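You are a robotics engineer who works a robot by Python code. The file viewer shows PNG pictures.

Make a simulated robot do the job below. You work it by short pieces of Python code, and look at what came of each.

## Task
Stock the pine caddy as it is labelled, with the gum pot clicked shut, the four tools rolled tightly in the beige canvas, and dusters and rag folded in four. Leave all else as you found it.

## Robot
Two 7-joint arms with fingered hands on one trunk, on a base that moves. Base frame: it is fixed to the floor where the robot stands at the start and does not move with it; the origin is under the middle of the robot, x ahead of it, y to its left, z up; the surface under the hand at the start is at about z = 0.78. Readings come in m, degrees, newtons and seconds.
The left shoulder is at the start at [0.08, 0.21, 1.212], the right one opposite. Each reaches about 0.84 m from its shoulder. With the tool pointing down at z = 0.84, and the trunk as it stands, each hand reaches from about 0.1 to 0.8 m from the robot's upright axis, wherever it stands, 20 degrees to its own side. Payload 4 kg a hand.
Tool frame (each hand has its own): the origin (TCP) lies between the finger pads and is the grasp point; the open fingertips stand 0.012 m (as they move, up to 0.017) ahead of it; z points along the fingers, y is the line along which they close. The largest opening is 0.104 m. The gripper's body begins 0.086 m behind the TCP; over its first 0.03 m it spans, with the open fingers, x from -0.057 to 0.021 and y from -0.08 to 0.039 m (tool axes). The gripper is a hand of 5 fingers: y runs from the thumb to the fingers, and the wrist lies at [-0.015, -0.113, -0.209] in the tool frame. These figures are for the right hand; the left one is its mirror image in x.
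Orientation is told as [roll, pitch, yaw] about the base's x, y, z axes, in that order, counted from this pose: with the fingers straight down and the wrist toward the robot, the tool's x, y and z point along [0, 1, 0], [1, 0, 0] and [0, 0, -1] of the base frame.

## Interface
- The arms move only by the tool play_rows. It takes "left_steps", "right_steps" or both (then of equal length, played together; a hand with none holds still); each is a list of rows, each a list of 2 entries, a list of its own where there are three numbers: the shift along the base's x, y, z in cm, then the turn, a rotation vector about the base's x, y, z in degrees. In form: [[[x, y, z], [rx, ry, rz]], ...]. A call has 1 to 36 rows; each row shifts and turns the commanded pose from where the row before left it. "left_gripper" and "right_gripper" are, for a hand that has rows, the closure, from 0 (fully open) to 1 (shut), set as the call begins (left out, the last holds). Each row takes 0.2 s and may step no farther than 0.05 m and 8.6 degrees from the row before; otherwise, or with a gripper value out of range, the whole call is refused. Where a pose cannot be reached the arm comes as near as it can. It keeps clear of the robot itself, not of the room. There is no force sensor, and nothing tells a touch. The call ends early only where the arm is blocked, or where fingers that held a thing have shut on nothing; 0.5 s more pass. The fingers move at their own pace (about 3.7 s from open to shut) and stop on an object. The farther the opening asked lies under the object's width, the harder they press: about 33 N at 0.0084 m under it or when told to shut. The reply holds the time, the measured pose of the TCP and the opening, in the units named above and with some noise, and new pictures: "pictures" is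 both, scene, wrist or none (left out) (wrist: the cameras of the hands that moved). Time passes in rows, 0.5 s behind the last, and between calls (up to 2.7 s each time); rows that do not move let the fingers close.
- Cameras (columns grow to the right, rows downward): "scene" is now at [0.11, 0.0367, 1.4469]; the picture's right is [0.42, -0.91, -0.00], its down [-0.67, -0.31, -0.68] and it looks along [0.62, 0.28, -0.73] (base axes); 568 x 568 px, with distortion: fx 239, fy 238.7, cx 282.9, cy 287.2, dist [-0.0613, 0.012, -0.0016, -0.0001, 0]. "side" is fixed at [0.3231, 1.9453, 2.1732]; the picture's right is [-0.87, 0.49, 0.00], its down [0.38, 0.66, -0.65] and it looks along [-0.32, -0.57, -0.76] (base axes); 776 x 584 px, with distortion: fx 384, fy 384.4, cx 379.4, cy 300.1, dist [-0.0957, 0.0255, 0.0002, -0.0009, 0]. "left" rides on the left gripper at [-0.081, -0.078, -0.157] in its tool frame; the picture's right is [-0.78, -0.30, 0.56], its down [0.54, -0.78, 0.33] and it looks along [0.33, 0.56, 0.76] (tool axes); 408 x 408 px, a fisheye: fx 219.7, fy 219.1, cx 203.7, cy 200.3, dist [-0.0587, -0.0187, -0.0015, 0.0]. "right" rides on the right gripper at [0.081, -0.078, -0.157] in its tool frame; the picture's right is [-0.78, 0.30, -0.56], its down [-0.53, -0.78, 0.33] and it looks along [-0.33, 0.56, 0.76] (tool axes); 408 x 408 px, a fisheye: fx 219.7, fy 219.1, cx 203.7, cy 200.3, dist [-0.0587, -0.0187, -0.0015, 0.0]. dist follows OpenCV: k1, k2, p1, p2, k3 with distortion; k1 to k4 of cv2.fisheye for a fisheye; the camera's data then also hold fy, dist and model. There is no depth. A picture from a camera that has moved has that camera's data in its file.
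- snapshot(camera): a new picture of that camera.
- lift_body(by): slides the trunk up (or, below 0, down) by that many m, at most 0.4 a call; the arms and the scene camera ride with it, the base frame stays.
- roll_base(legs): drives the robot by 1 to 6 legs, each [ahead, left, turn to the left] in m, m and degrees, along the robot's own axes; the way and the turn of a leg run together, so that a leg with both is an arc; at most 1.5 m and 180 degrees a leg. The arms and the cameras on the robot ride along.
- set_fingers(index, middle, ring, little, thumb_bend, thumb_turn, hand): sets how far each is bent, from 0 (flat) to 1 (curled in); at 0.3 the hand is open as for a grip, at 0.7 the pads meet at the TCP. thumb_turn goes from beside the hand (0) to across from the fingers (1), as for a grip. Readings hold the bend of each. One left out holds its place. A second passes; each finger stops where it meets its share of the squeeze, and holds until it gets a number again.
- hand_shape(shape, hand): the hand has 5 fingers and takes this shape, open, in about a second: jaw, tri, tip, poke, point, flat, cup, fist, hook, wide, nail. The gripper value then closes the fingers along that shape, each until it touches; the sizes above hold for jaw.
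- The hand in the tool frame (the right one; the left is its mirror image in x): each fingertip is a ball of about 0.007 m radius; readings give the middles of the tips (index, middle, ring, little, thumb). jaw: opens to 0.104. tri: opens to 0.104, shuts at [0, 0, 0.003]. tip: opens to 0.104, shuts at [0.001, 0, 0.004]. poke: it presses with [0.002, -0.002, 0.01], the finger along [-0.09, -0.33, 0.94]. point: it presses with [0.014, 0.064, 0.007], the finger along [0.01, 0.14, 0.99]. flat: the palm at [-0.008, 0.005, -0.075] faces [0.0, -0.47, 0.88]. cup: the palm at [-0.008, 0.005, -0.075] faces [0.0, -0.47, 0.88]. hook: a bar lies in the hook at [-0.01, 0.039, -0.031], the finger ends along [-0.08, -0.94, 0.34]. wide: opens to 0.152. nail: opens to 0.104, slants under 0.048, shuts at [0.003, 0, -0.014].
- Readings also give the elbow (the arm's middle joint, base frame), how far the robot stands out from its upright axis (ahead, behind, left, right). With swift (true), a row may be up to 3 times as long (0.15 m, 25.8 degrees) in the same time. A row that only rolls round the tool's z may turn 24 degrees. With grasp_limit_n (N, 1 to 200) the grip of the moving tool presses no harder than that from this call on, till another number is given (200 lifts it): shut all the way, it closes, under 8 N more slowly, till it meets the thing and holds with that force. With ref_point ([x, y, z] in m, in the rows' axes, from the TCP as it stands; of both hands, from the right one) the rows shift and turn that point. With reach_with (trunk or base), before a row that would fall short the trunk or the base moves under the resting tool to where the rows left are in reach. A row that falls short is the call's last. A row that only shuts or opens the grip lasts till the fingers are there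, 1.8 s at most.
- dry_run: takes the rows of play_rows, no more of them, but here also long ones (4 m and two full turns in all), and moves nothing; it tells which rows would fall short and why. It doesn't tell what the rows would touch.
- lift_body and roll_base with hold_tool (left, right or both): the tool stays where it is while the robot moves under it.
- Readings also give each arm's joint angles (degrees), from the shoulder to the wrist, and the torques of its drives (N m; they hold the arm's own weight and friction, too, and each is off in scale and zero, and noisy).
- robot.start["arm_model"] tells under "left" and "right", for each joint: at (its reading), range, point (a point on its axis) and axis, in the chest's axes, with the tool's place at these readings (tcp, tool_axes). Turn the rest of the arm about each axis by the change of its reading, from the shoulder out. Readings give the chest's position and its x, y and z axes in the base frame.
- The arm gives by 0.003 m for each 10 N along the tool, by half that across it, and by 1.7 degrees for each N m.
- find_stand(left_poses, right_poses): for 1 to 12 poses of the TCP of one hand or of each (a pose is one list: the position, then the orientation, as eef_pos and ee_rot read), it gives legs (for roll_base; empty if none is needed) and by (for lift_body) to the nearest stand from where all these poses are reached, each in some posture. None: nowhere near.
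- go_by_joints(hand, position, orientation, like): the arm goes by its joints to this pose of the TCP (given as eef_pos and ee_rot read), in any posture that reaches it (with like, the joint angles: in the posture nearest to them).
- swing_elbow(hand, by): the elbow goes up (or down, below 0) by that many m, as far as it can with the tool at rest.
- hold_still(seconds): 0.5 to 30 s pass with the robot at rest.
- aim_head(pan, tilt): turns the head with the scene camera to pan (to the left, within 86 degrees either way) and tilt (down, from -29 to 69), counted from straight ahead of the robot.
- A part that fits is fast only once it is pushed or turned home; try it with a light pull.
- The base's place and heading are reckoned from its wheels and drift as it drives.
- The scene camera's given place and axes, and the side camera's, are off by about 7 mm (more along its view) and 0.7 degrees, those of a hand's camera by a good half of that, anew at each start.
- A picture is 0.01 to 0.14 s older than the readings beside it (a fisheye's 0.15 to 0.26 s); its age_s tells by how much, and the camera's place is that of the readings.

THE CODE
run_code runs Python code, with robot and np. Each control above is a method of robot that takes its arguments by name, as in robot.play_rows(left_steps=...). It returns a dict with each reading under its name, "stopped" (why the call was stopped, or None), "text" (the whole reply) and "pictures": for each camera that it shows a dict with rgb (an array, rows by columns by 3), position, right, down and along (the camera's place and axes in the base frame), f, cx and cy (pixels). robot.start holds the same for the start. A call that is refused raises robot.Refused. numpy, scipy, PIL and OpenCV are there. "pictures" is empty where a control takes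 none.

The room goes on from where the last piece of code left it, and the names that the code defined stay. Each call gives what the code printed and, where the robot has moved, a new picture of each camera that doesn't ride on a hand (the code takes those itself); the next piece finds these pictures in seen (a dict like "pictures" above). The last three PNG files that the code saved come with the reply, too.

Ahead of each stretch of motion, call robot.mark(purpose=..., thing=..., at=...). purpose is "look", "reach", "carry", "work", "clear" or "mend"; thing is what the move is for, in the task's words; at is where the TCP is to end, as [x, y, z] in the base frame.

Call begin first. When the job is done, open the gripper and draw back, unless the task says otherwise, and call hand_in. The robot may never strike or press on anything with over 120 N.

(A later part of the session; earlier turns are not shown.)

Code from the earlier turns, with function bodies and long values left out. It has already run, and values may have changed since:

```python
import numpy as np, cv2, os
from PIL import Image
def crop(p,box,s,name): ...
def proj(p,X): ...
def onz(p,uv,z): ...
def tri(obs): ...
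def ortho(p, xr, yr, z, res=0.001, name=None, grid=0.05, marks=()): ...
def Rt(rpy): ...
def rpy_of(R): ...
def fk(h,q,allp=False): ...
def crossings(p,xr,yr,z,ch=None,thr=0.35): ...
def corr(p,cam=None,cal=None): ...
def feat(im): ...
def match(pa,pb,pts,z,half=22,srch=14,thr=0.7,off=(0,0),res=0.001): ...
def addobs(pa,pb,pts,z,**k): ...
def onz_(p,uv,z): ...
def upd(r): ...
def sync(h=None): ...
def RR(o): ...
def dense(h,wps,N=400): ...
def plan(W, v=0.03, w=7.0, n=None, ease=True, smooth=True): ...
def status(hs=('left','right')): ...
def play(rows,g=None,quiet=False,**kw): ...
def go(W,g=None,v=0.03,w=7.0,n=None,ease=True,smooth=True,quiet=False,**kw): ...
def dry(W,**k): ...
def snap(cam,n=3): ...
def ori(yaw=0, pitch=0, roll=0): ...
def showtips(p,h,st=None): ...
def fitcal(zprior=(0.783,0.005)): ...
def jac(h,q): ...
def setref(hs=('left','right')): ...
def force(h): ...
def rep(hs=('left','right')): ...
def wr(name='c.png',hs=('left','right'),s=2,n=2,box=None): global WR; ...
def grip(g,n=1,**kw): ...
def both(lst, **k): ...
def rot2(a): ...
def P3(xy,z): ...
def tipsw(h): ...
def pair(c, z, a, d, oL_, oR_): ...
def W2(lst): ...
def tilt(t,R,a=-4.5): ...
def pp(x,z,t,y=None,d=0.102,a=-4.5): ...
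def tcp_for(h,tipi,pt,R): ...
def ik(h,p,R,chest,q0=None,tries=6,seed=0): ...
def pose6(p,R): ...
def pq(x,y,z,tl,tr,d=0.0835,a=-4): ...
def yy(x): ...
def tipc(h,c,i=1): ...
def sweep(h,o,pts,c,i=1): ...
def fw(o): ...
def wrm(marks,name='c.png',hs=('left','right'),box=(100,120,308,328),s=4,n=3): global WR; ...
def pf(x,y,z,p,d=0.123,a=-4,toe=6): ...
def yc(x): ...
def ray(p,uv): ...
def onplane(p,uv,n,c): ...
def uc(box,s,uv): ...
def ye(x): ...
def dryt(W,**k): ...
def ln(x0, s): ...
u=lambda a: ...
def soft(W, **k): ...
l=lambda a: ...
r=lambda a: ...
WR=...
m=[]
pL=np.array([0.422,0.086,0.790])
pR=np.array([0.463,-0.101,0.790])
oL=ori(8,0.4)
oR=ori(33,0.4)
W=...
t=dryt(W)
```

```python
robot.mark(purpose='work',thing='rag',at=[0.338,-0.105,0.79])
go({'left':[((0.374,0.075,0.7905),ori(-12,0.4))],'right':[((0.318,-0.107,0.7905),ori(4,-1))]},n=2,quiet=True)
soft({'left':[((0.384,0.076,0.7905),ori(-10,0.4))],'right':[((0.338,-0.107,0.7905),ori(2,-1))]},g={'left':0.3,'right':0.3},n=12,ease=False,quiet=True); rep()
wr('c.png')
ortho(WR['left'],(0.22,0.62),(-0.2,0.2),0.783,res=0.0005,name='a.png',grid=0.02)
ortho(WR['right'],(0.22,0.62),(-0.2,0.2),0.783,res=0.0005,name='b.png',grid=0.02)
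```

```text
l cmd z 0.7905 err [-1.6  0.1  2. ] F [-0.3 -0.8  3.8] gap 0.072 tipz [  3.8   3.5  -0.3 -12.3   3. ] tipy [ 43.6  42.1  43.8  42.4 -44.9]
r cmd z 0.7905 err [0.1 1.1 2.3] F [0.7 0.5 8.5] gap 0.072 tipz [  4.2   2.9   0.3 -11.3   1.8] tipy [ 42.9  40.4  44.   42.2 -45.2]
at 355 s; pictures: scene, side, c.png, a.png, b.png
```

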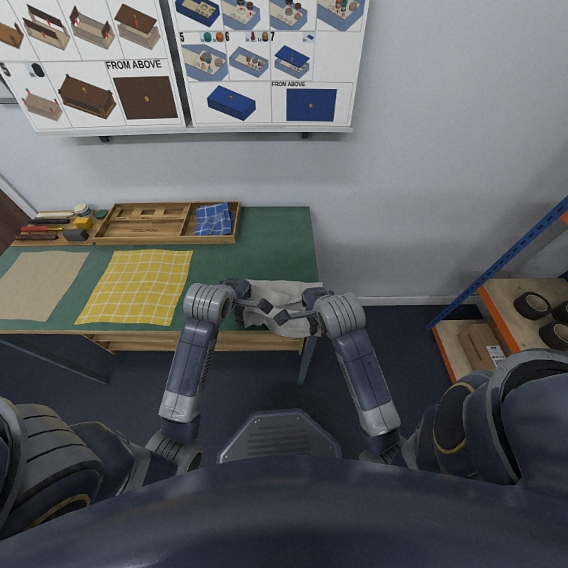

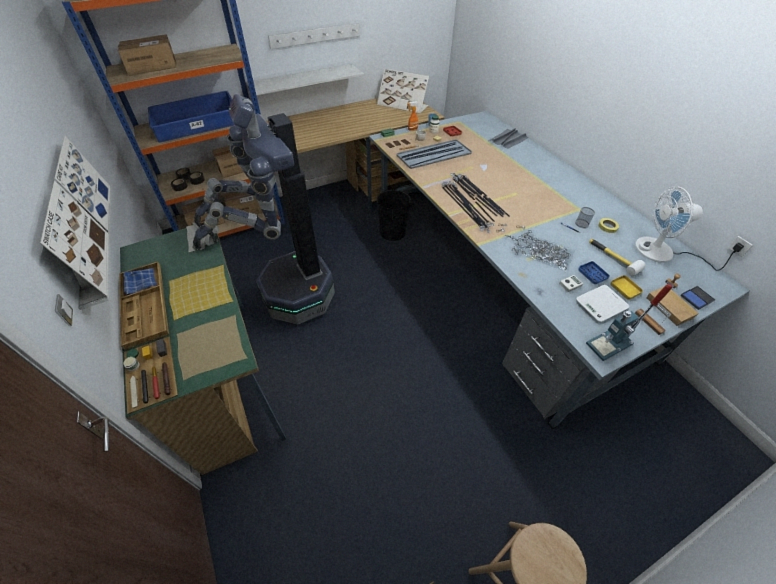

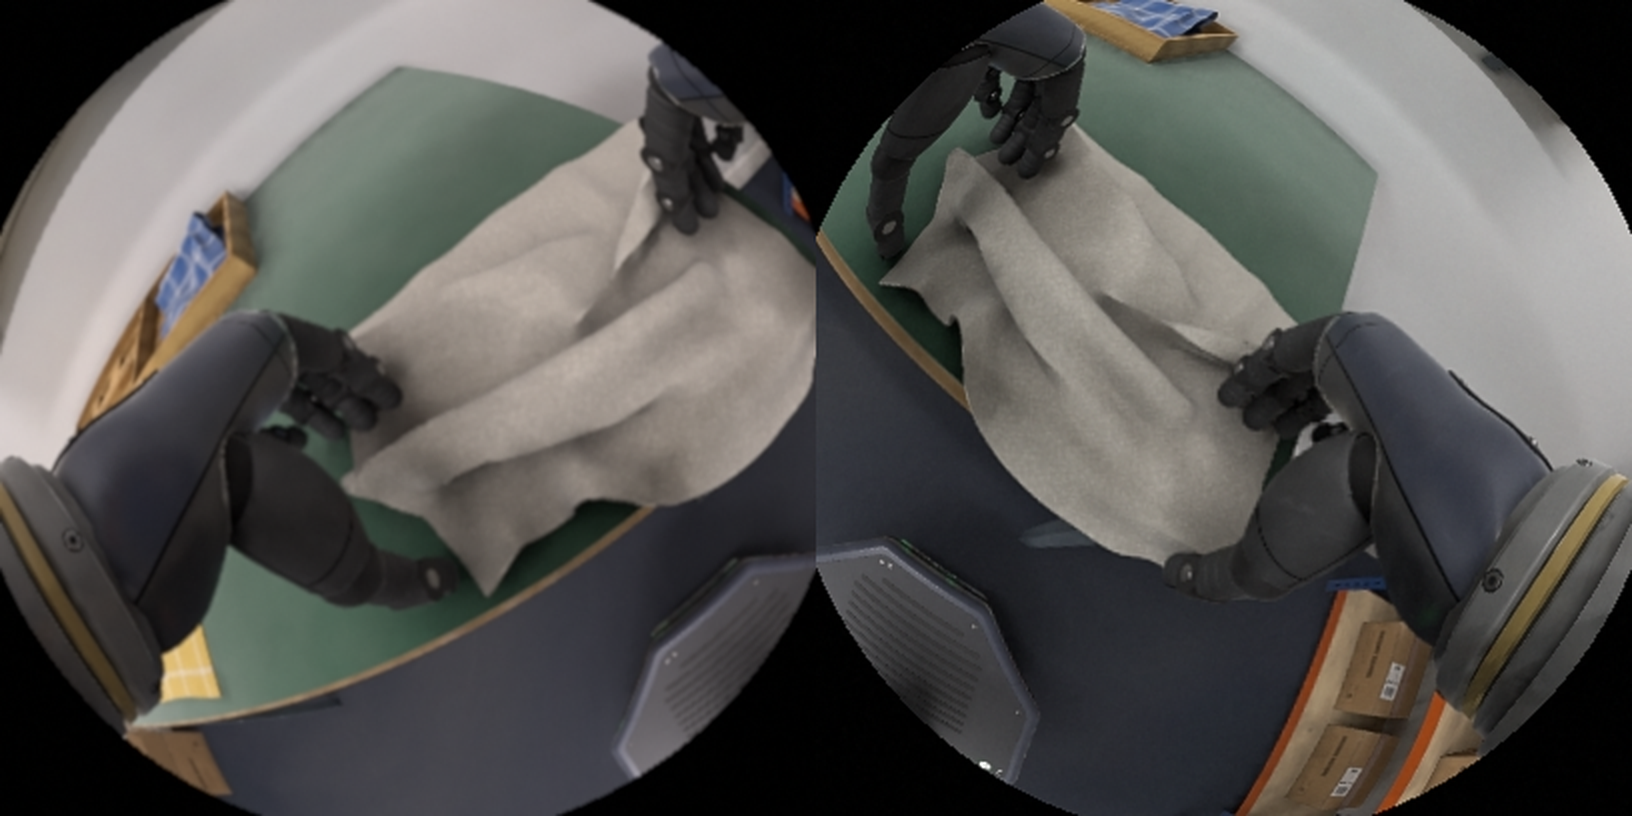

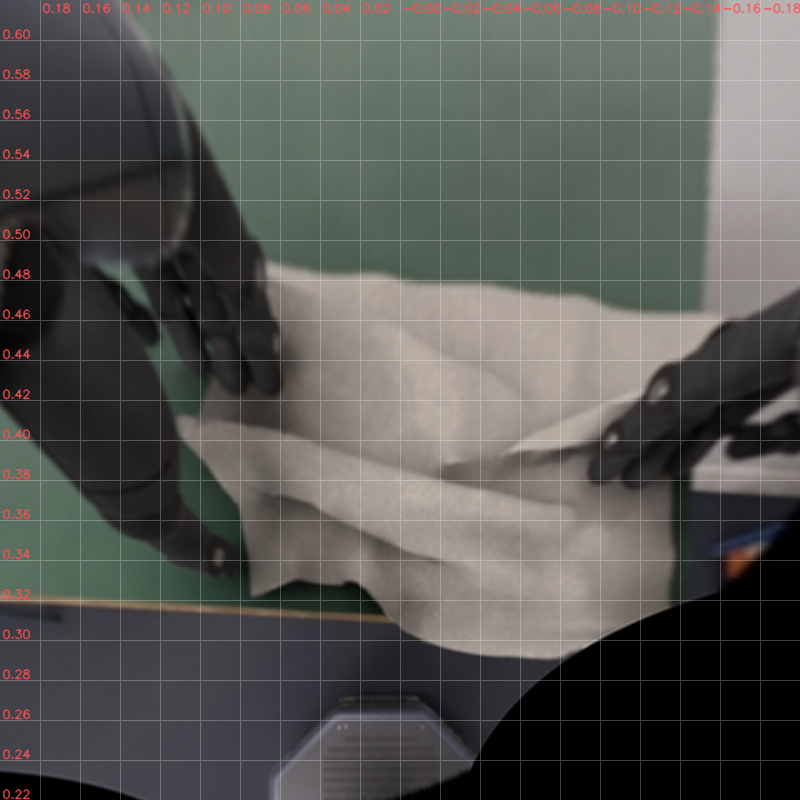

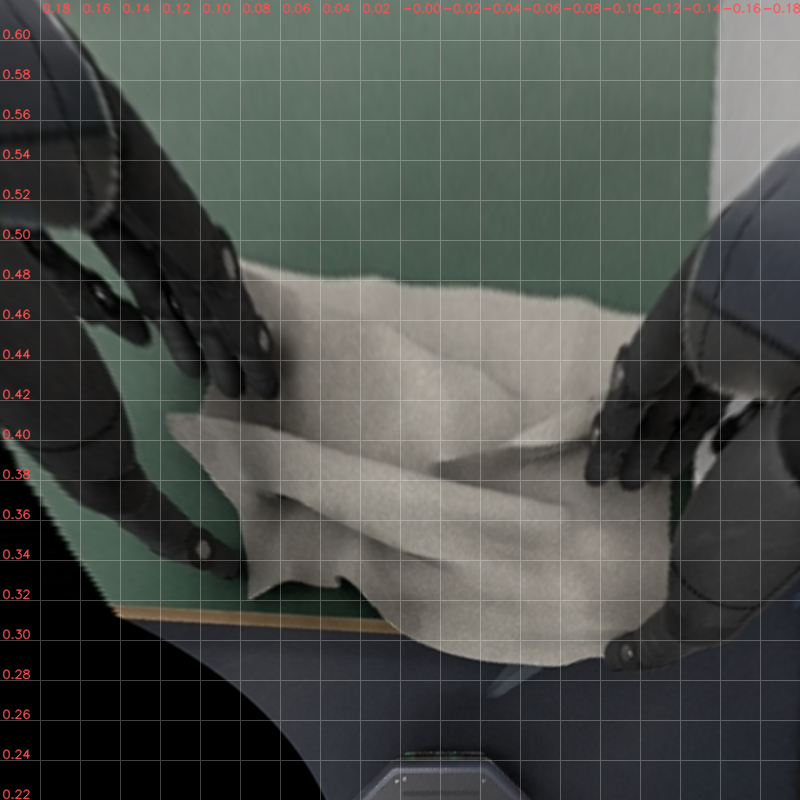

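```python
oL=ori(-10,40); oR=ori(2,50)
ft=lambda p,o=oL:sweep('left',o,[p],0.3,1)[0]
WL=[((0.378,0.074,0.83),ori(-10,6)),ft((0.36,0.064,0.835),ori(-10,28)),ft((0.362,0.060,0.802)),ft((0.363,0.060,0.7875))]
WRr=[((0.332,-0.108,0.82),ori(2,3)),((0.28,-0.112,0.825),ori(2,25)),((0.252,-0.116,0.795),ori(2,45)),((0.25,-0.117,0.775),oR)]
print([np.round(w[0],3) for w in WL])
t=dryt({'left':WL,'right':WRr}); print(t)
if t.startswith('every'):
    robot.mark(purpose='work',thing='rag',at=list(map(float,ft((0.327,0.061,0.7875))[0])))
    go({'left':WL,'right':WRr},g={'right':0.5},v=0.02,w=6,quiet=True); rep(); print(np.round(tipsw('left'),3))
    go({'left':[ft((0.329,0.062,0.7875))]},n=4,quiet=True); rep(('left',))
    wr('c.png')
    sc=snap('scene',3); ortho(sc,(0.22,0.62),(-0.2,0.2),0.783,res=0.0005,name='a.png',grid=0.02)
```

```text
[array([0.378, 0.074, 0.83 ]), array([0.318, 0.06 , 0.818]), array([0.324, 0.055, 0.777]), array([0.325, 0.055, 0.762])]
every row is in reach
l cmd z 0.7623 err [-1.4 -0.4  0.8] F [ 20.3 -10.6  -7.2] gap 0.0731 tipz [  4.    4.   -0.3 -12.3   3. ] tipy [ 44.1  42.4  43.8  42.4 -44.9]
r cmd z 0.7750 err [-0.7  0.4  0.2] F [ 41.5  10.7 -15.1] gap 0.0518 tipz [  4.1   3.8   0.1 -11.9   2.5] tipy [ 32.7  32.5  33.   36.1 -34.2]
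[[0.359 0.043 0.788]
 [0.361 0.06  0.787]
 [0.362 0.077 0.791]
 [0.356 0.093 0.8  ]
 [0.292 0.061 0.732]]
l cmd z 0.7623 err [-1.5  0.5  0.5] F [ 24.7 -12.5  -9. ] gap 0.0731 tipz [  4.    5.   -0.3 -12.3   3. ] tipy [ 44.1  43.8  43.8  42.4 -44.9]
at 361 s; pictures: scene, side, c.png, a.png
```

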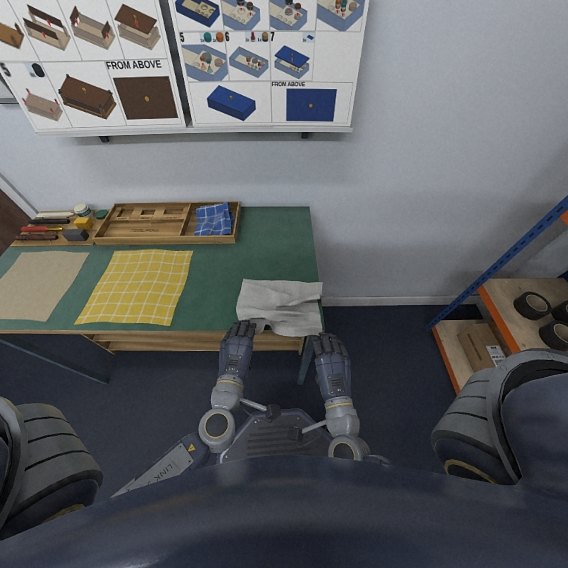

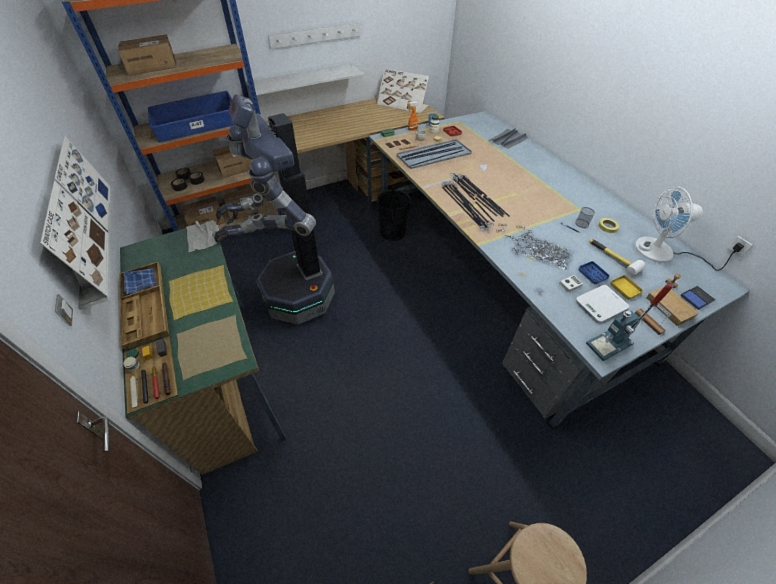

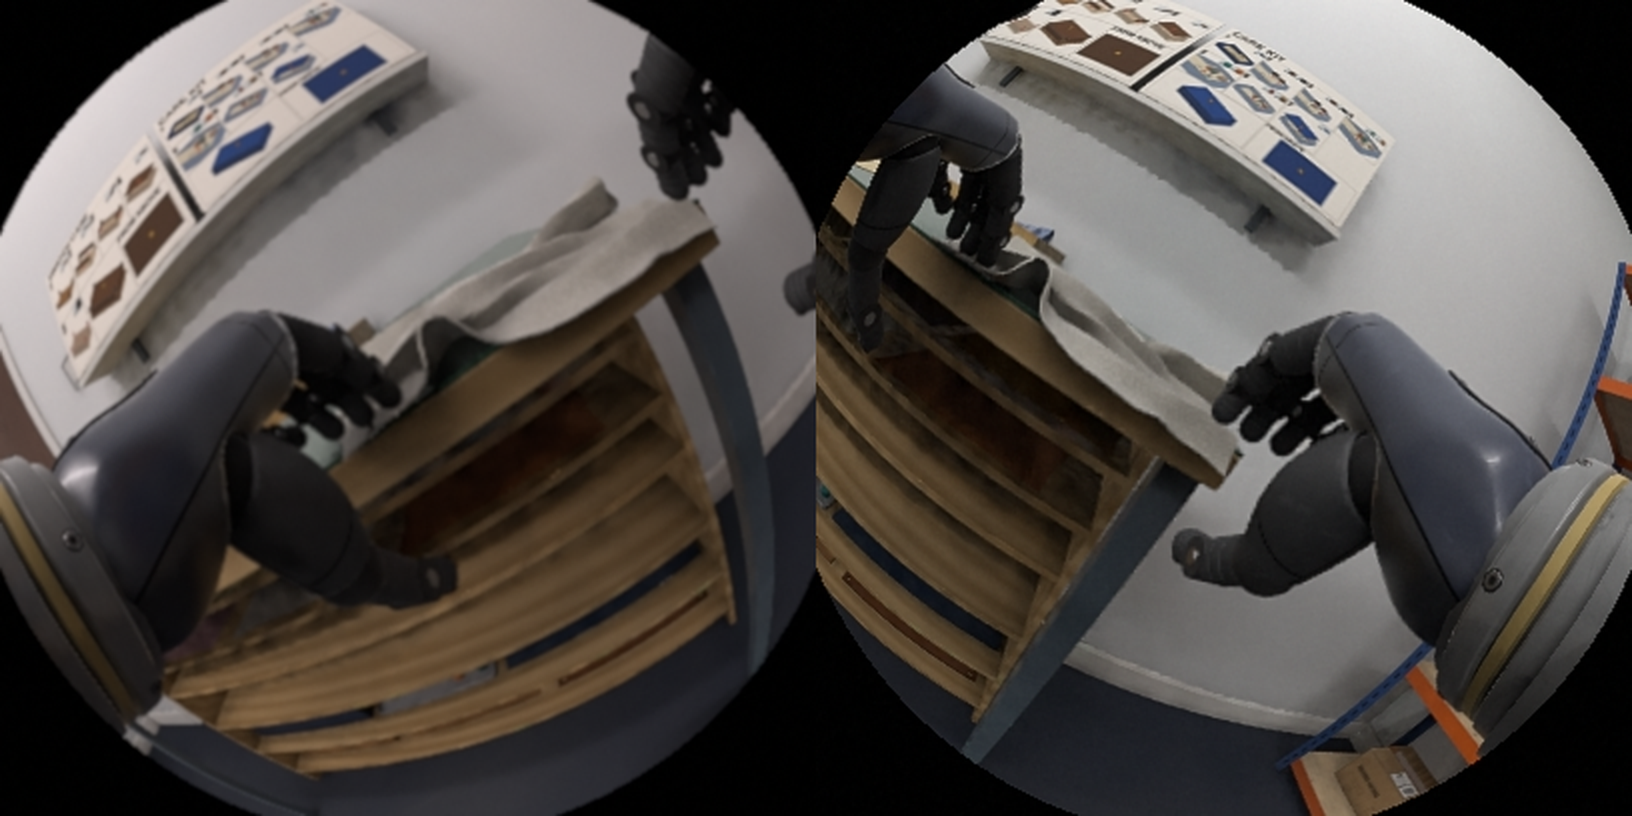

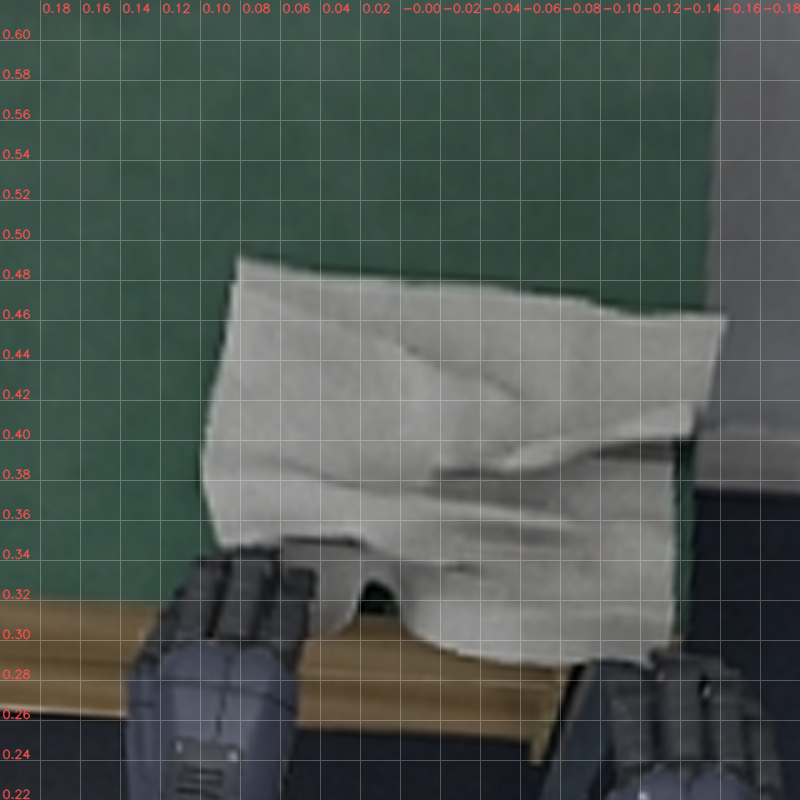

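```python
WR={h:snap(h,6) for h in ('left','right')}; sc=snap('scene',6)
a=cv2.resize(WR['left']['rgb'][130:260,130:290],None,fx=5,fy=5,interpolation=cv2.INTER_CUBIC); b=cv2.resize(WR['right']['rgb'][70:200,30:190],None,fx=5,fy=5,interpolation=cv2.INTER_CUBIC)
g_=lambda im:(255*(im/255.)**0.7).astype(np.uint8)
Image.fromarray(g_(np.hstack([a,b]))).save('a.png')
a=cv2.resize(WR['left']['rgb'][50:180,248:408],None,fx=5,fy=5,interpolation=cv2.INTER_CUBIC); b=cv2.resize(WR['right']['rgb'][160:290,120:280],None,fx=5,fy=5,interpolation=cv2.INTER_CUBIC)
Image.fromarray(g_(np.hstack([a,b]))).save('b.png')
crop(sc,(215,290,345,360),10,'c.png')
```

```text
at 361 s; pictures: a.png, b.png, c.png
```

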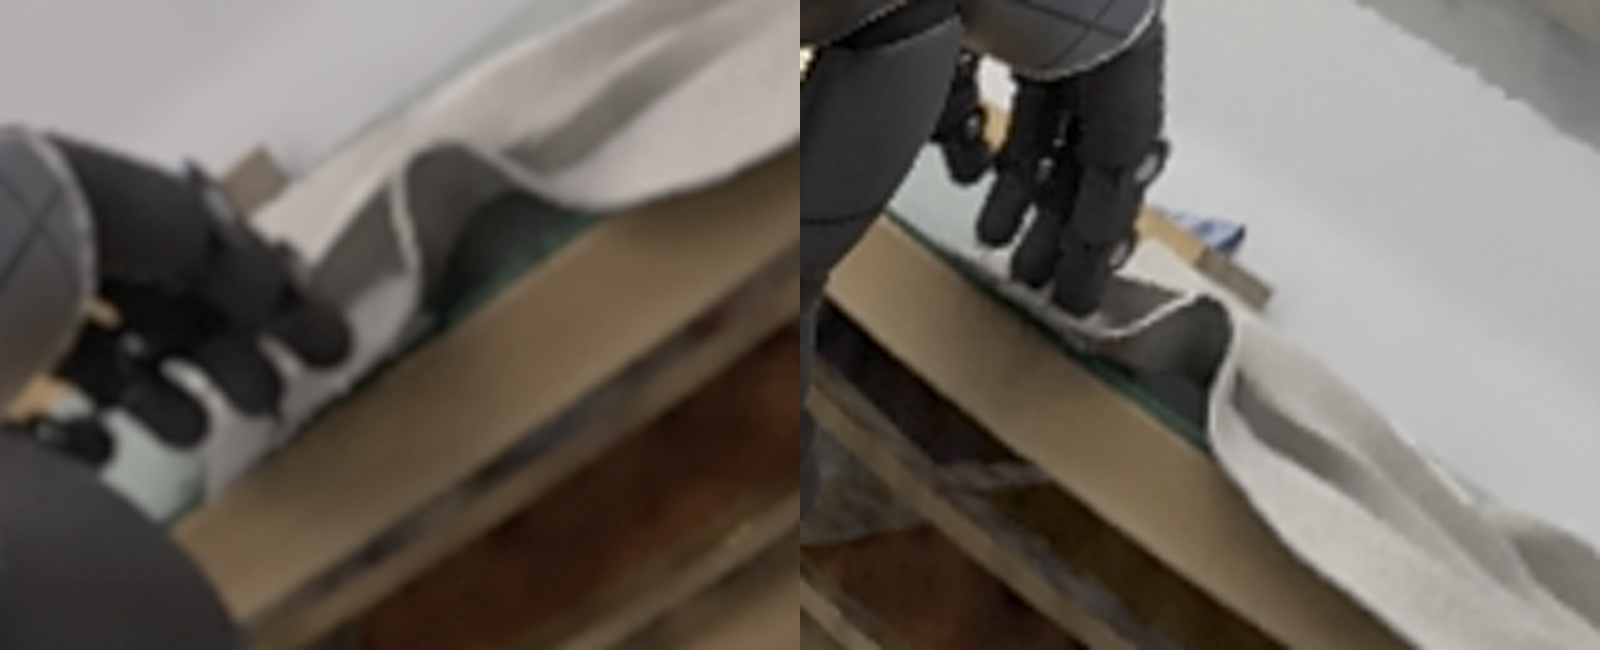

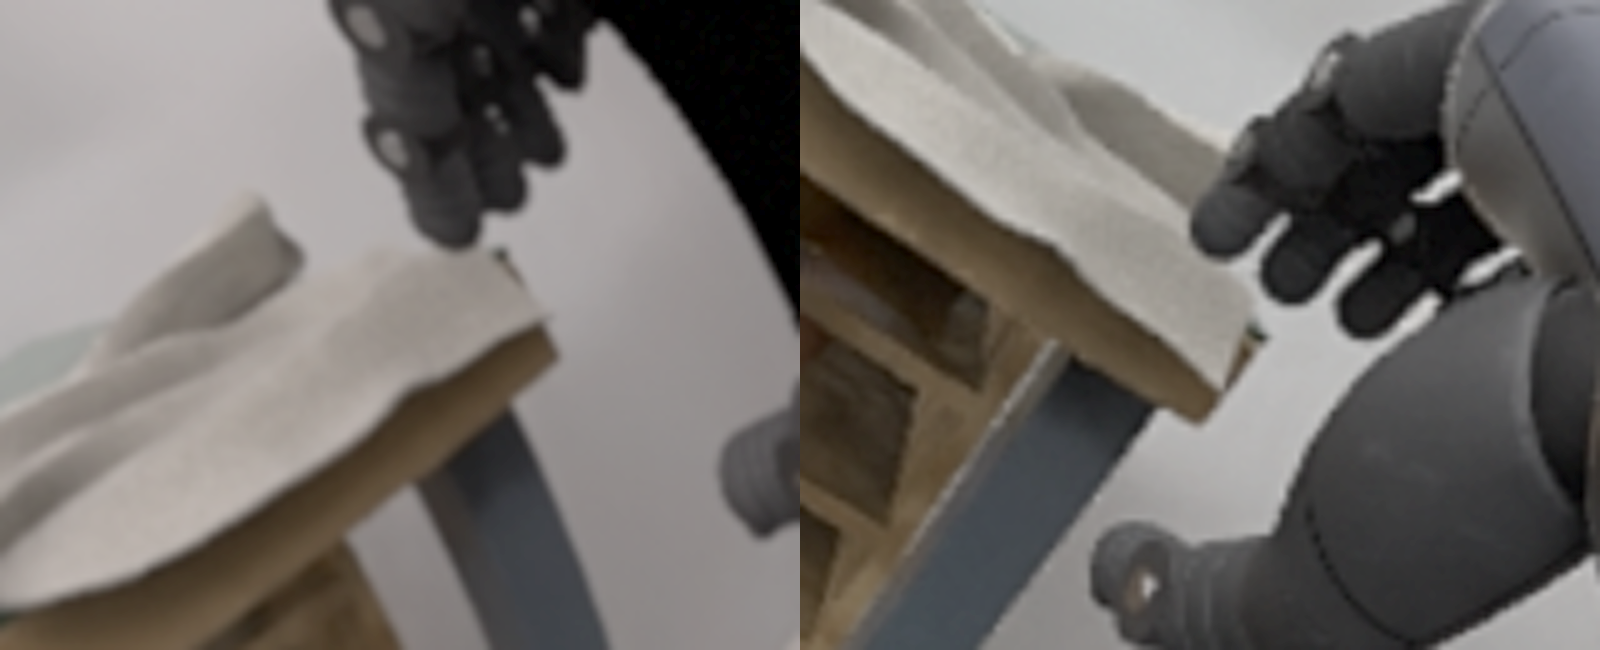

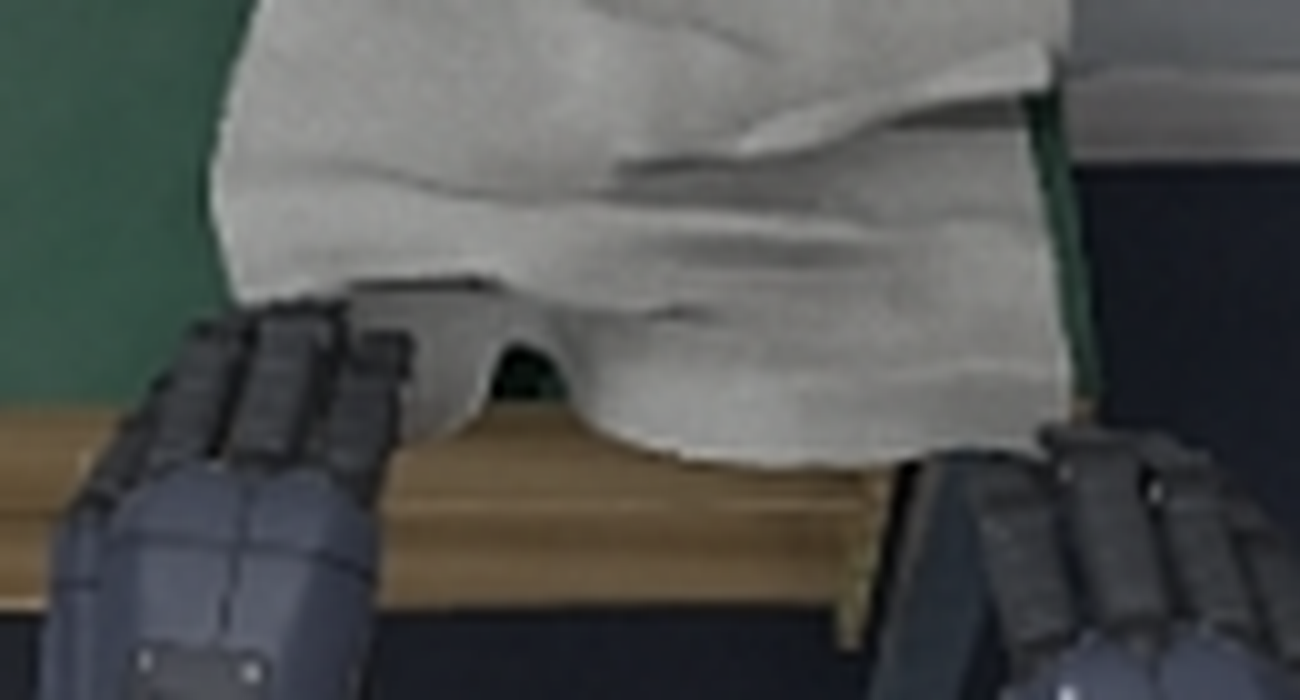

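```python
l=lambda a:uc((130,130),5,a); r=lambda a:uc((30,70),5,(a[0]-800,a[1]))
for a,b in [((207,500),(945,252)),((207,500),(1000,290)),((278,425),(1030,305)),((415,290),(1130,335)),((450,143),(1215,300))]:
    print(tri([(WR['left'],l(a)),(WR['right'],r(b))]))
l=lambda a:uc((248,50),5,a); r=lambda a:uc((120,160),5,(a[0]-800,a[1]))
print('NR',tri([(WR['left'],l((548,322))),(WR['right'],r((1222,392)))]))
print('kink',tri([(WR['left'],l((400,392))),(WR['right'],r((1055,248)))]))
print('table corner',tri([(WR['left'],l((558,355))),(WR['right'],r((1200,428)))]), tri([(WR['left'],l((500,255))),(WR['right'],r((1268,338)))]))
print(np.round(tipsw('left'),3))
```

```text
(array([0.3048, 0.0787, 0.7809]), [array([-0. ,  0.3]), array([ 0.2, -0.1])])
(array([0.364 , 0.0932, 0.7693]), [array([ 3.5, -6. ]), array([-5., -1.])])
(array([0.3617, 0.0736, 0.7726]), [array([ 0.1, -1.9]), array([-1.4,  0.4])])
(array([0.3107, 0.0254, 0.7884]), [array([-0.1, -0.7]), array([-0.5,  0.2])])
(array([0.2824, 0.0057, 0.8076]), [array([0.4, 1.1]), array([ 0.7, -0.5])])
NR (array([ 0.2945, -0.1389,  0.7649]), [array([-0.1, -0.3]), array([-0.2,  0.2])])
kink (array([ 0.286 , -0.0873,  0.7748]), [array([0.2, 0.8]), array([ 0.6, -0.4])])
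table corner (array([ 0.3032, -0.1441,  0.7536]), [array([0.2, 0.6]), array([ 0.4, -0.3])]) (array([ 0.3066, -0.1453,  0.7788]), [array([-0.2, -0.5]), array([-0.4,  0.3])])
[[0.325 0.046 0.788]
 [0.328 0.063 0.787]
 [0.328 0.08  0.791]
 [0.321 0.095 0.799]
 [0.258 0.064 0.732]]
at 361 s; pictures: none, as the robot has not moved
```

```python
def xe(y): return 0.305+0.064*(y+0.144)
def th(h,o,p,c): return sweep(h,o,[p],c,4)[0]
oL=ori(-10,40)
robot.mark(purpose='work',thing='rag',at=list(map(float,ft((0.324,0.062,0.7875))[0])))
go({'left':[ft((0.333,0.062,0.798)),ft((0.349,0.060,0.797)),ft((0.351,0.060,0.7872)),ft((0.325,0.062,0.7872))]},v=0.01,smooth=False,quiet=True)
oL2=ori(-12,55); oR2=ori(4,55)
yL,yR=0.063,-0.123
WL=[ft((0.322,0.062,0.802),ori(-11,48)),th('left',oL2,(xe(yL)-0.03,yL,0.748),0.55),th('left',oL2,(xe(yL)-0.0105,yL,0.750),0.55)]
WRr=[((0.26,-0.119,0.772),ori(3,52)),th('right',oR2,(xe(yR)-0.025,yR,0.746),0.55),th('right',oR2,(xe(yR)-0.0095,yR,0.748),0.55)]
t=dryt({'left':WL,'right':WRr}); print(t)
if t.startswith('every'):
    robot.mark(purpose='reach',thing='rag',at=list(map(float,WRr[-1][0])))
    go({'left':WL,'right':WRr},g={'left':0.55,'right':0.55},n=7)
    WR={h:snap(h,4) for h in ('left','right')}
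    wrm([tipsw('left')[4],tipsw('right')[4],(xe(yL)-0.0105,yL,0.781),(xe(yR)-0.0095,yR,0.781)],box=(100,130,308,310),s=4)
```

```text
every row is in reach
left pos [0.3219, 0.0596, 0.7767] rot [-0.5, -54.9, -11.4] gap 0.0461 err mm [-0.8 -0.2 -0.3] q [-52.3, -30.6, 1.3, 99.7, -115.7, -44.2, 123.4] tq [0.08, -1.26, 0.46, 6.79, -0.67, -0.81, -0.05]
right pos [0.3122, -0.1214, 0.7754] rot [-0.4, -55.1, 3.9] gap 0.0461 err mm [0.1 0.5 0.4] q [-39.4, -37.3, -1.4, 101.6, -122.7, -45.9, 129.7] tq [0.09, -1.68, 0.4, 5.87, -0.65, -0.81, -0.11]
at 366 s; pictures: scene, side, c.png
```

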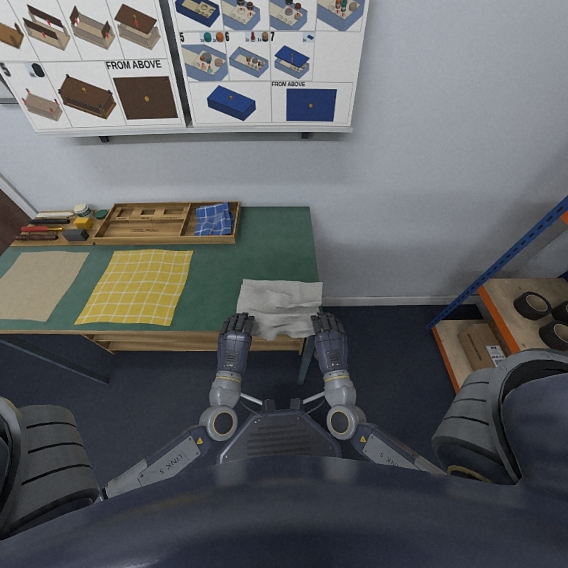

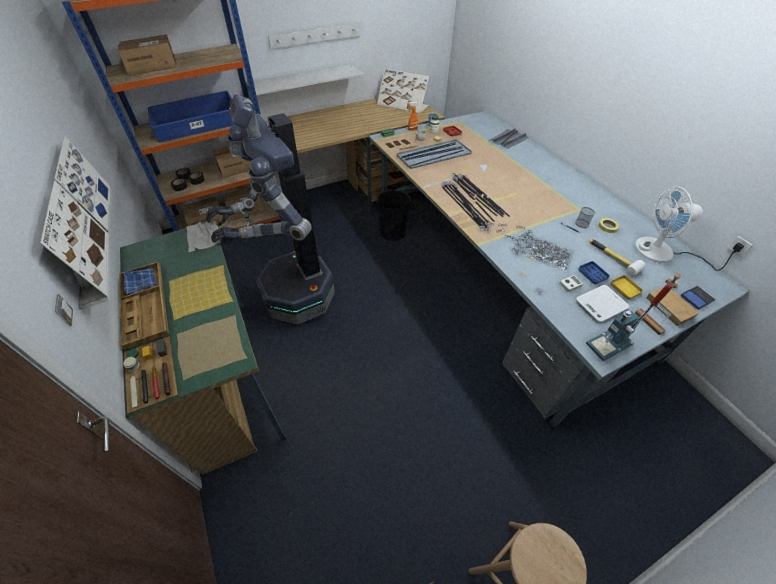

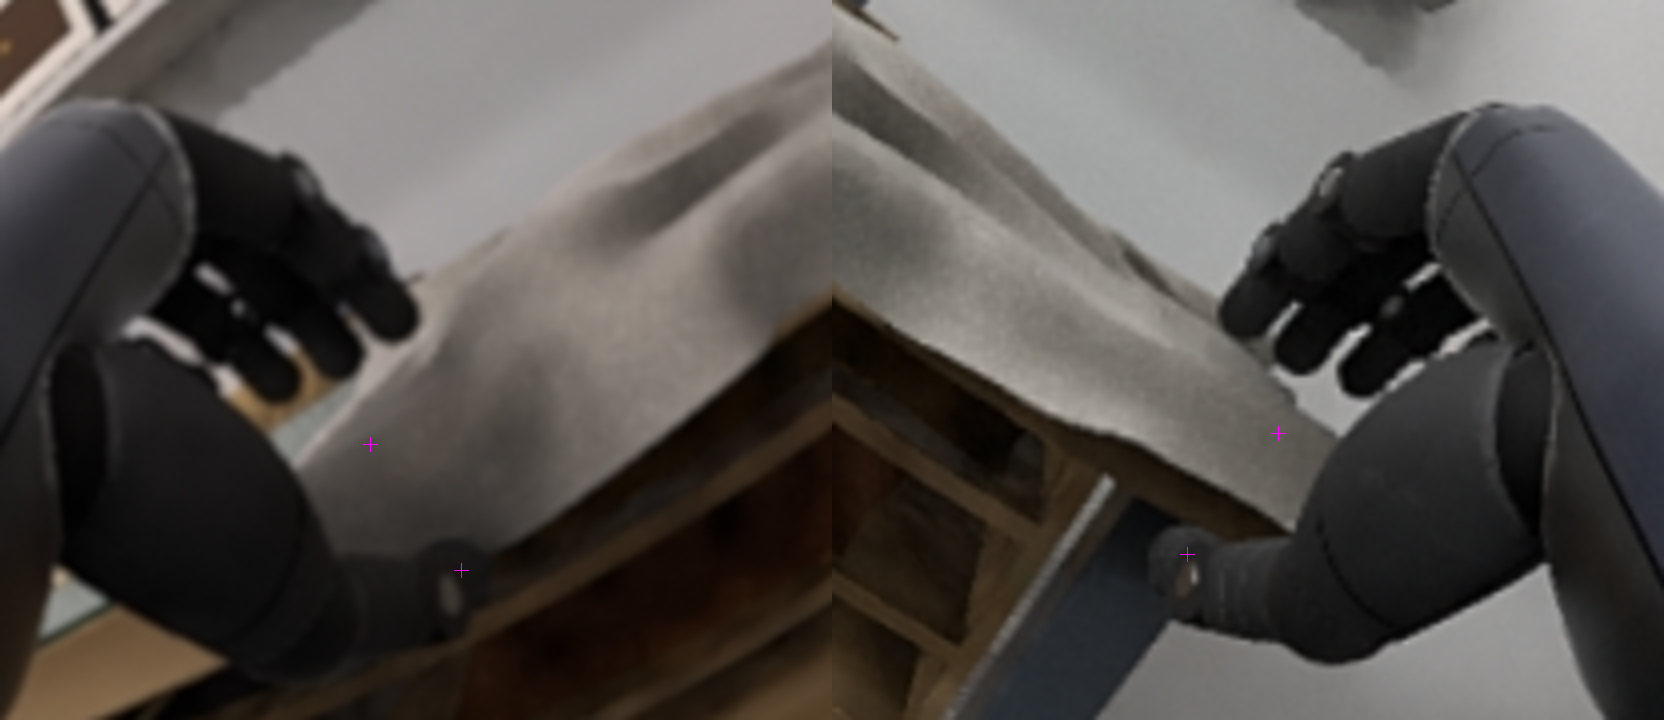

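```python
WR={h:snap(h,6) for h in ('left','right')}; sc=snap('scene',6); sd=snap('side',8)
a=cv2.resize(WR['right']['rgb'][60:220,0:160],None,fx=6,fy=6,interpolation=cv2.INTER_CUBIC)
Image.fromarray(g_(a)).save('a.png')
crop(sc,(215,290,345,360),10,'c.png'); crop(sd,(180,210,250,270),14,'b.png')
```

```text
at 366 s; pictures: a.png, c.png, b.png
```

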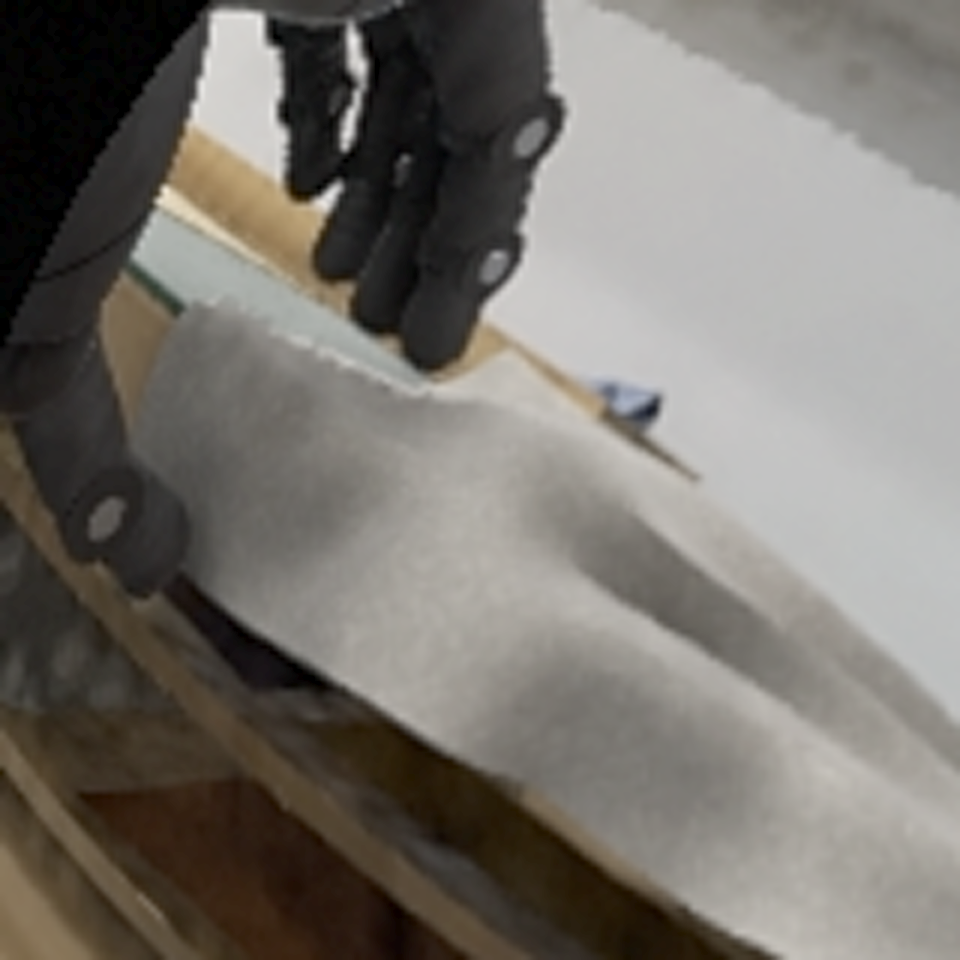

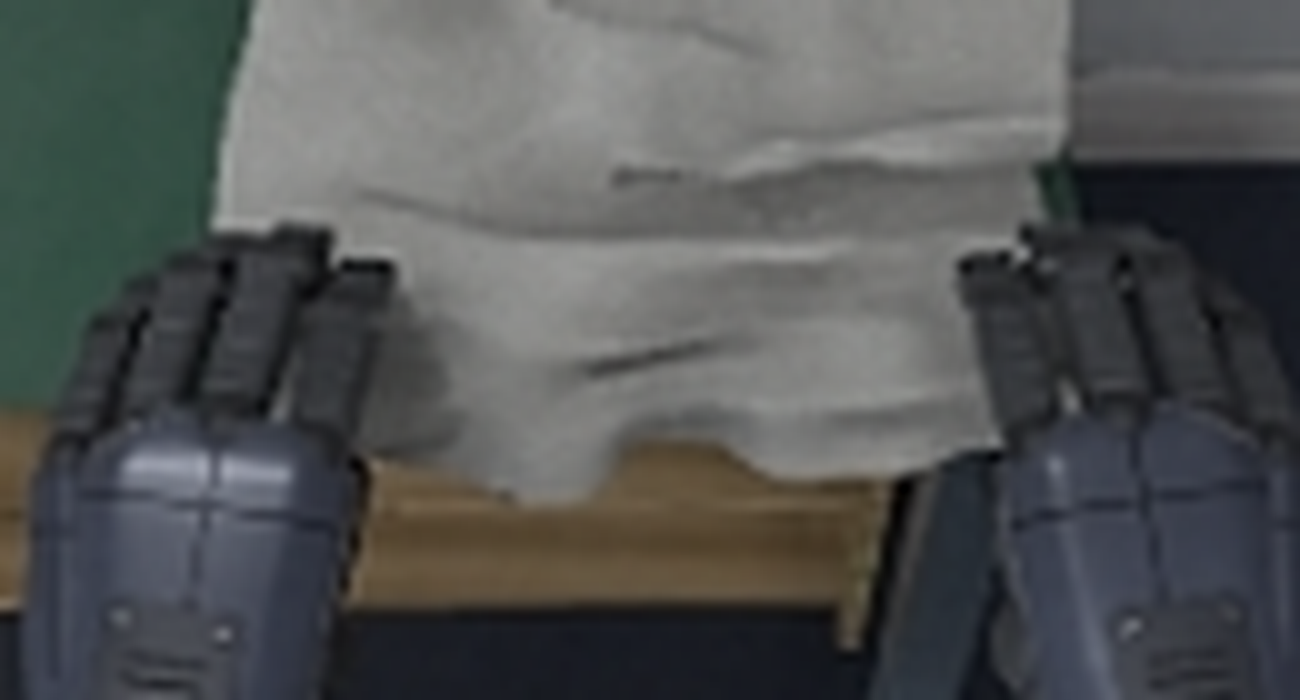

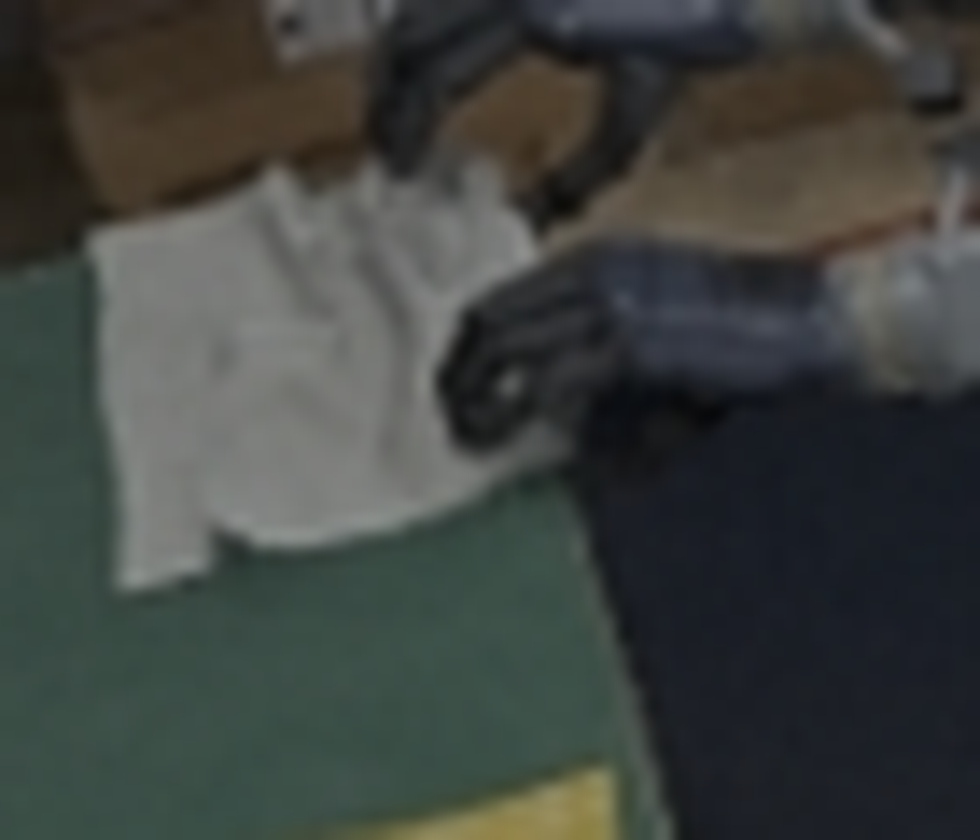

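```python
yL=0.065; eL=xe(yL); eR=xe(yR)
WL=[th('left',oL2,(eL-0.030,yL,0.742),0.45),th('left',oL2,(eL-0.026,yL,0.724),0.3),th('left',oL2,(eL+0.002,yL,0.725),0.3),th('left',oL2,(eL-0.002,yL,0.740),0.3),th('left',oL2,(eL-0.0105,yL,0.755),0.3)]
WRr=[th('right',oR2,(eR-0.0095,yR,z),0.55) for z in (0.754,0.761,0.768,0.775,0.780)]
t=dryt({'left':WL,'right':WRr}); print(t)
if t.startswith('every'):
    go({'left':WL,'right':WRr},g={'left':0.3},n=12)
    print(np.round(tipsw('left'),3))
    WR={h:snap(h,4) for h in ('left','right')}
    wr('c.png',box=(40,80,328,320),s=3)
```

```text
every row is in reach
left pos [0.329, 0.0608, 0.7923] rot [-0.4, -54.9, -11.5] gap 0.0698 err mm [-1.1  0.5 -0.4] q [-51.7, -30.6, 2.4, 102.8, -113.3, -41.5, 120.2] tq [-0.2, -0.87, 0.8, 6.61, -0.68, -0.72, 0.03]
right pos [0.3117, -0.1217, 0.8071] rot [-0.3, -55.1, 3.8] gap 0.0461 err mm [-0.4  0.2  0.1] q [-37.7, -39.6, -2.1, 108.6, -119.8, -42.6, 124.5] tq [-0.04, -2.45, 0.17, 6.43, -0.73, -0.76, -0.04]
[[0.356 0.049 0.826]
 [0.358 0.066 0.825]
 [0.36  0.083 0.828]
 [0.353 0.099 0.835]
 [0.306 0.066 0.754]]
at 369 s; pictures: scene, side, c.png
```

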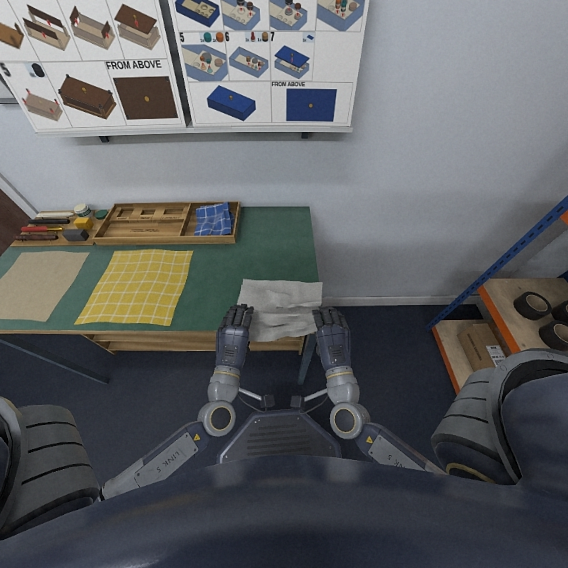

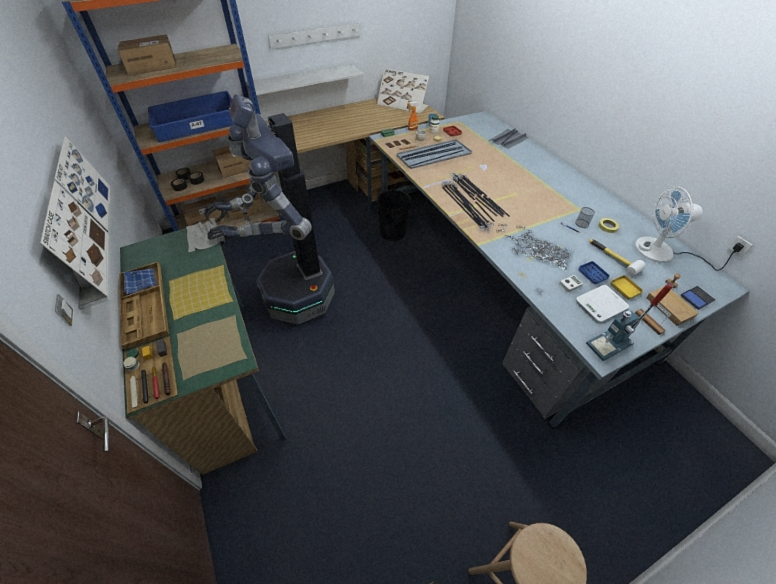

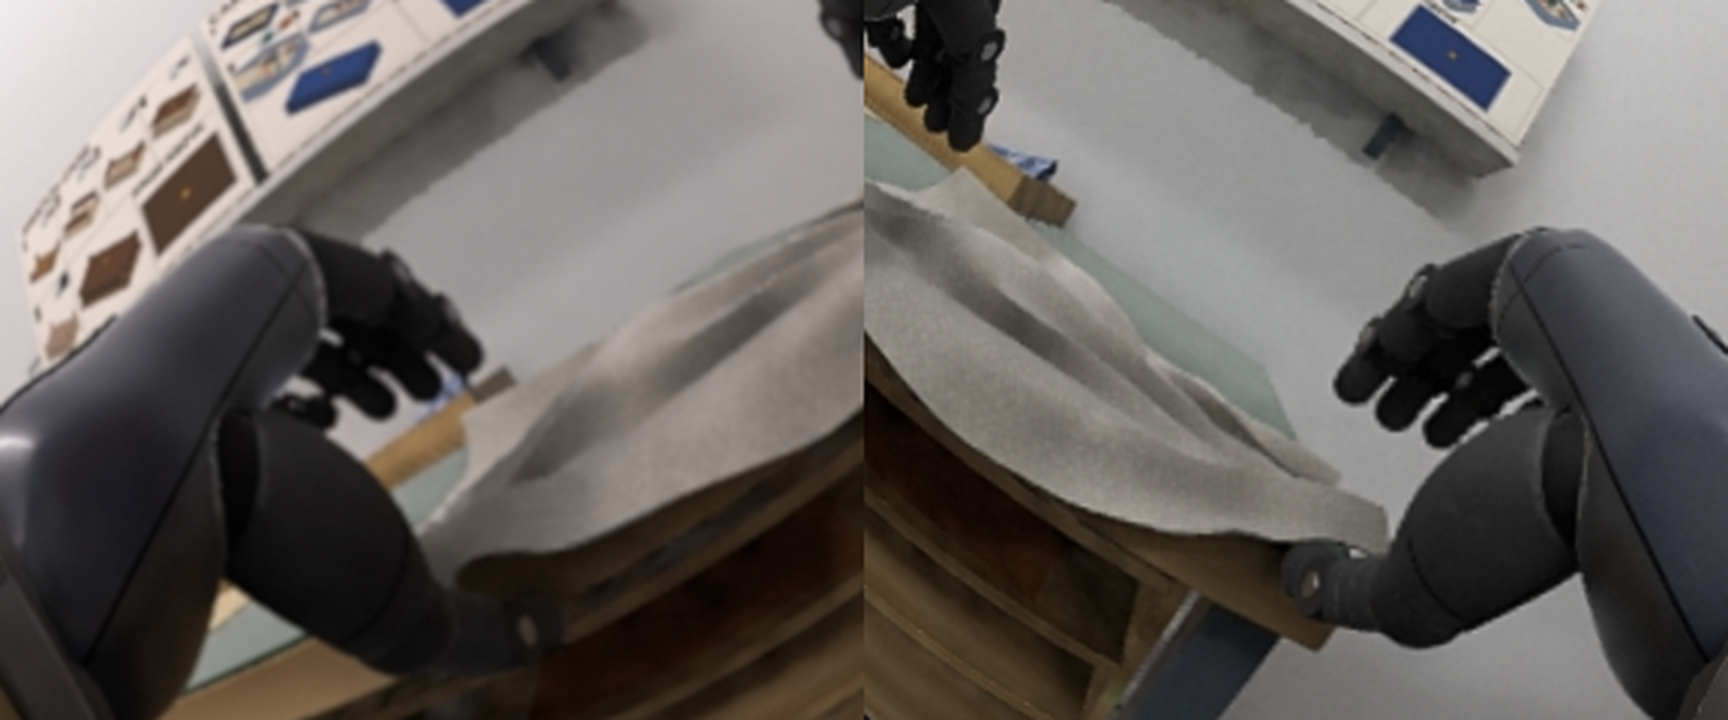

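```python
WR={h:snap(h,6) for h in ('left','right')}; sc=snap('scene',6); sd=snap('side',8)
a=cv2.resize(WR['right']['rgb'][70:230,0:160],None,fx=5,fy=5,interpolation=cv2.INTER_CUBIC); b=cv2.resize(WR['left']['rgb'][180:340,130:290],None,fx=5,fy=5,interpolation=cv2.INTER_CUBIC)
Image.fromarray(g_(np.hstack([a,b]))).save('a.png')
crop(sc,(215,290,345,360),10,'c.png'); crop(sd,(180,210,250,270),14,'b.png')
```

```text
at 369 s; pictures: a.png, c.png, b.png
```

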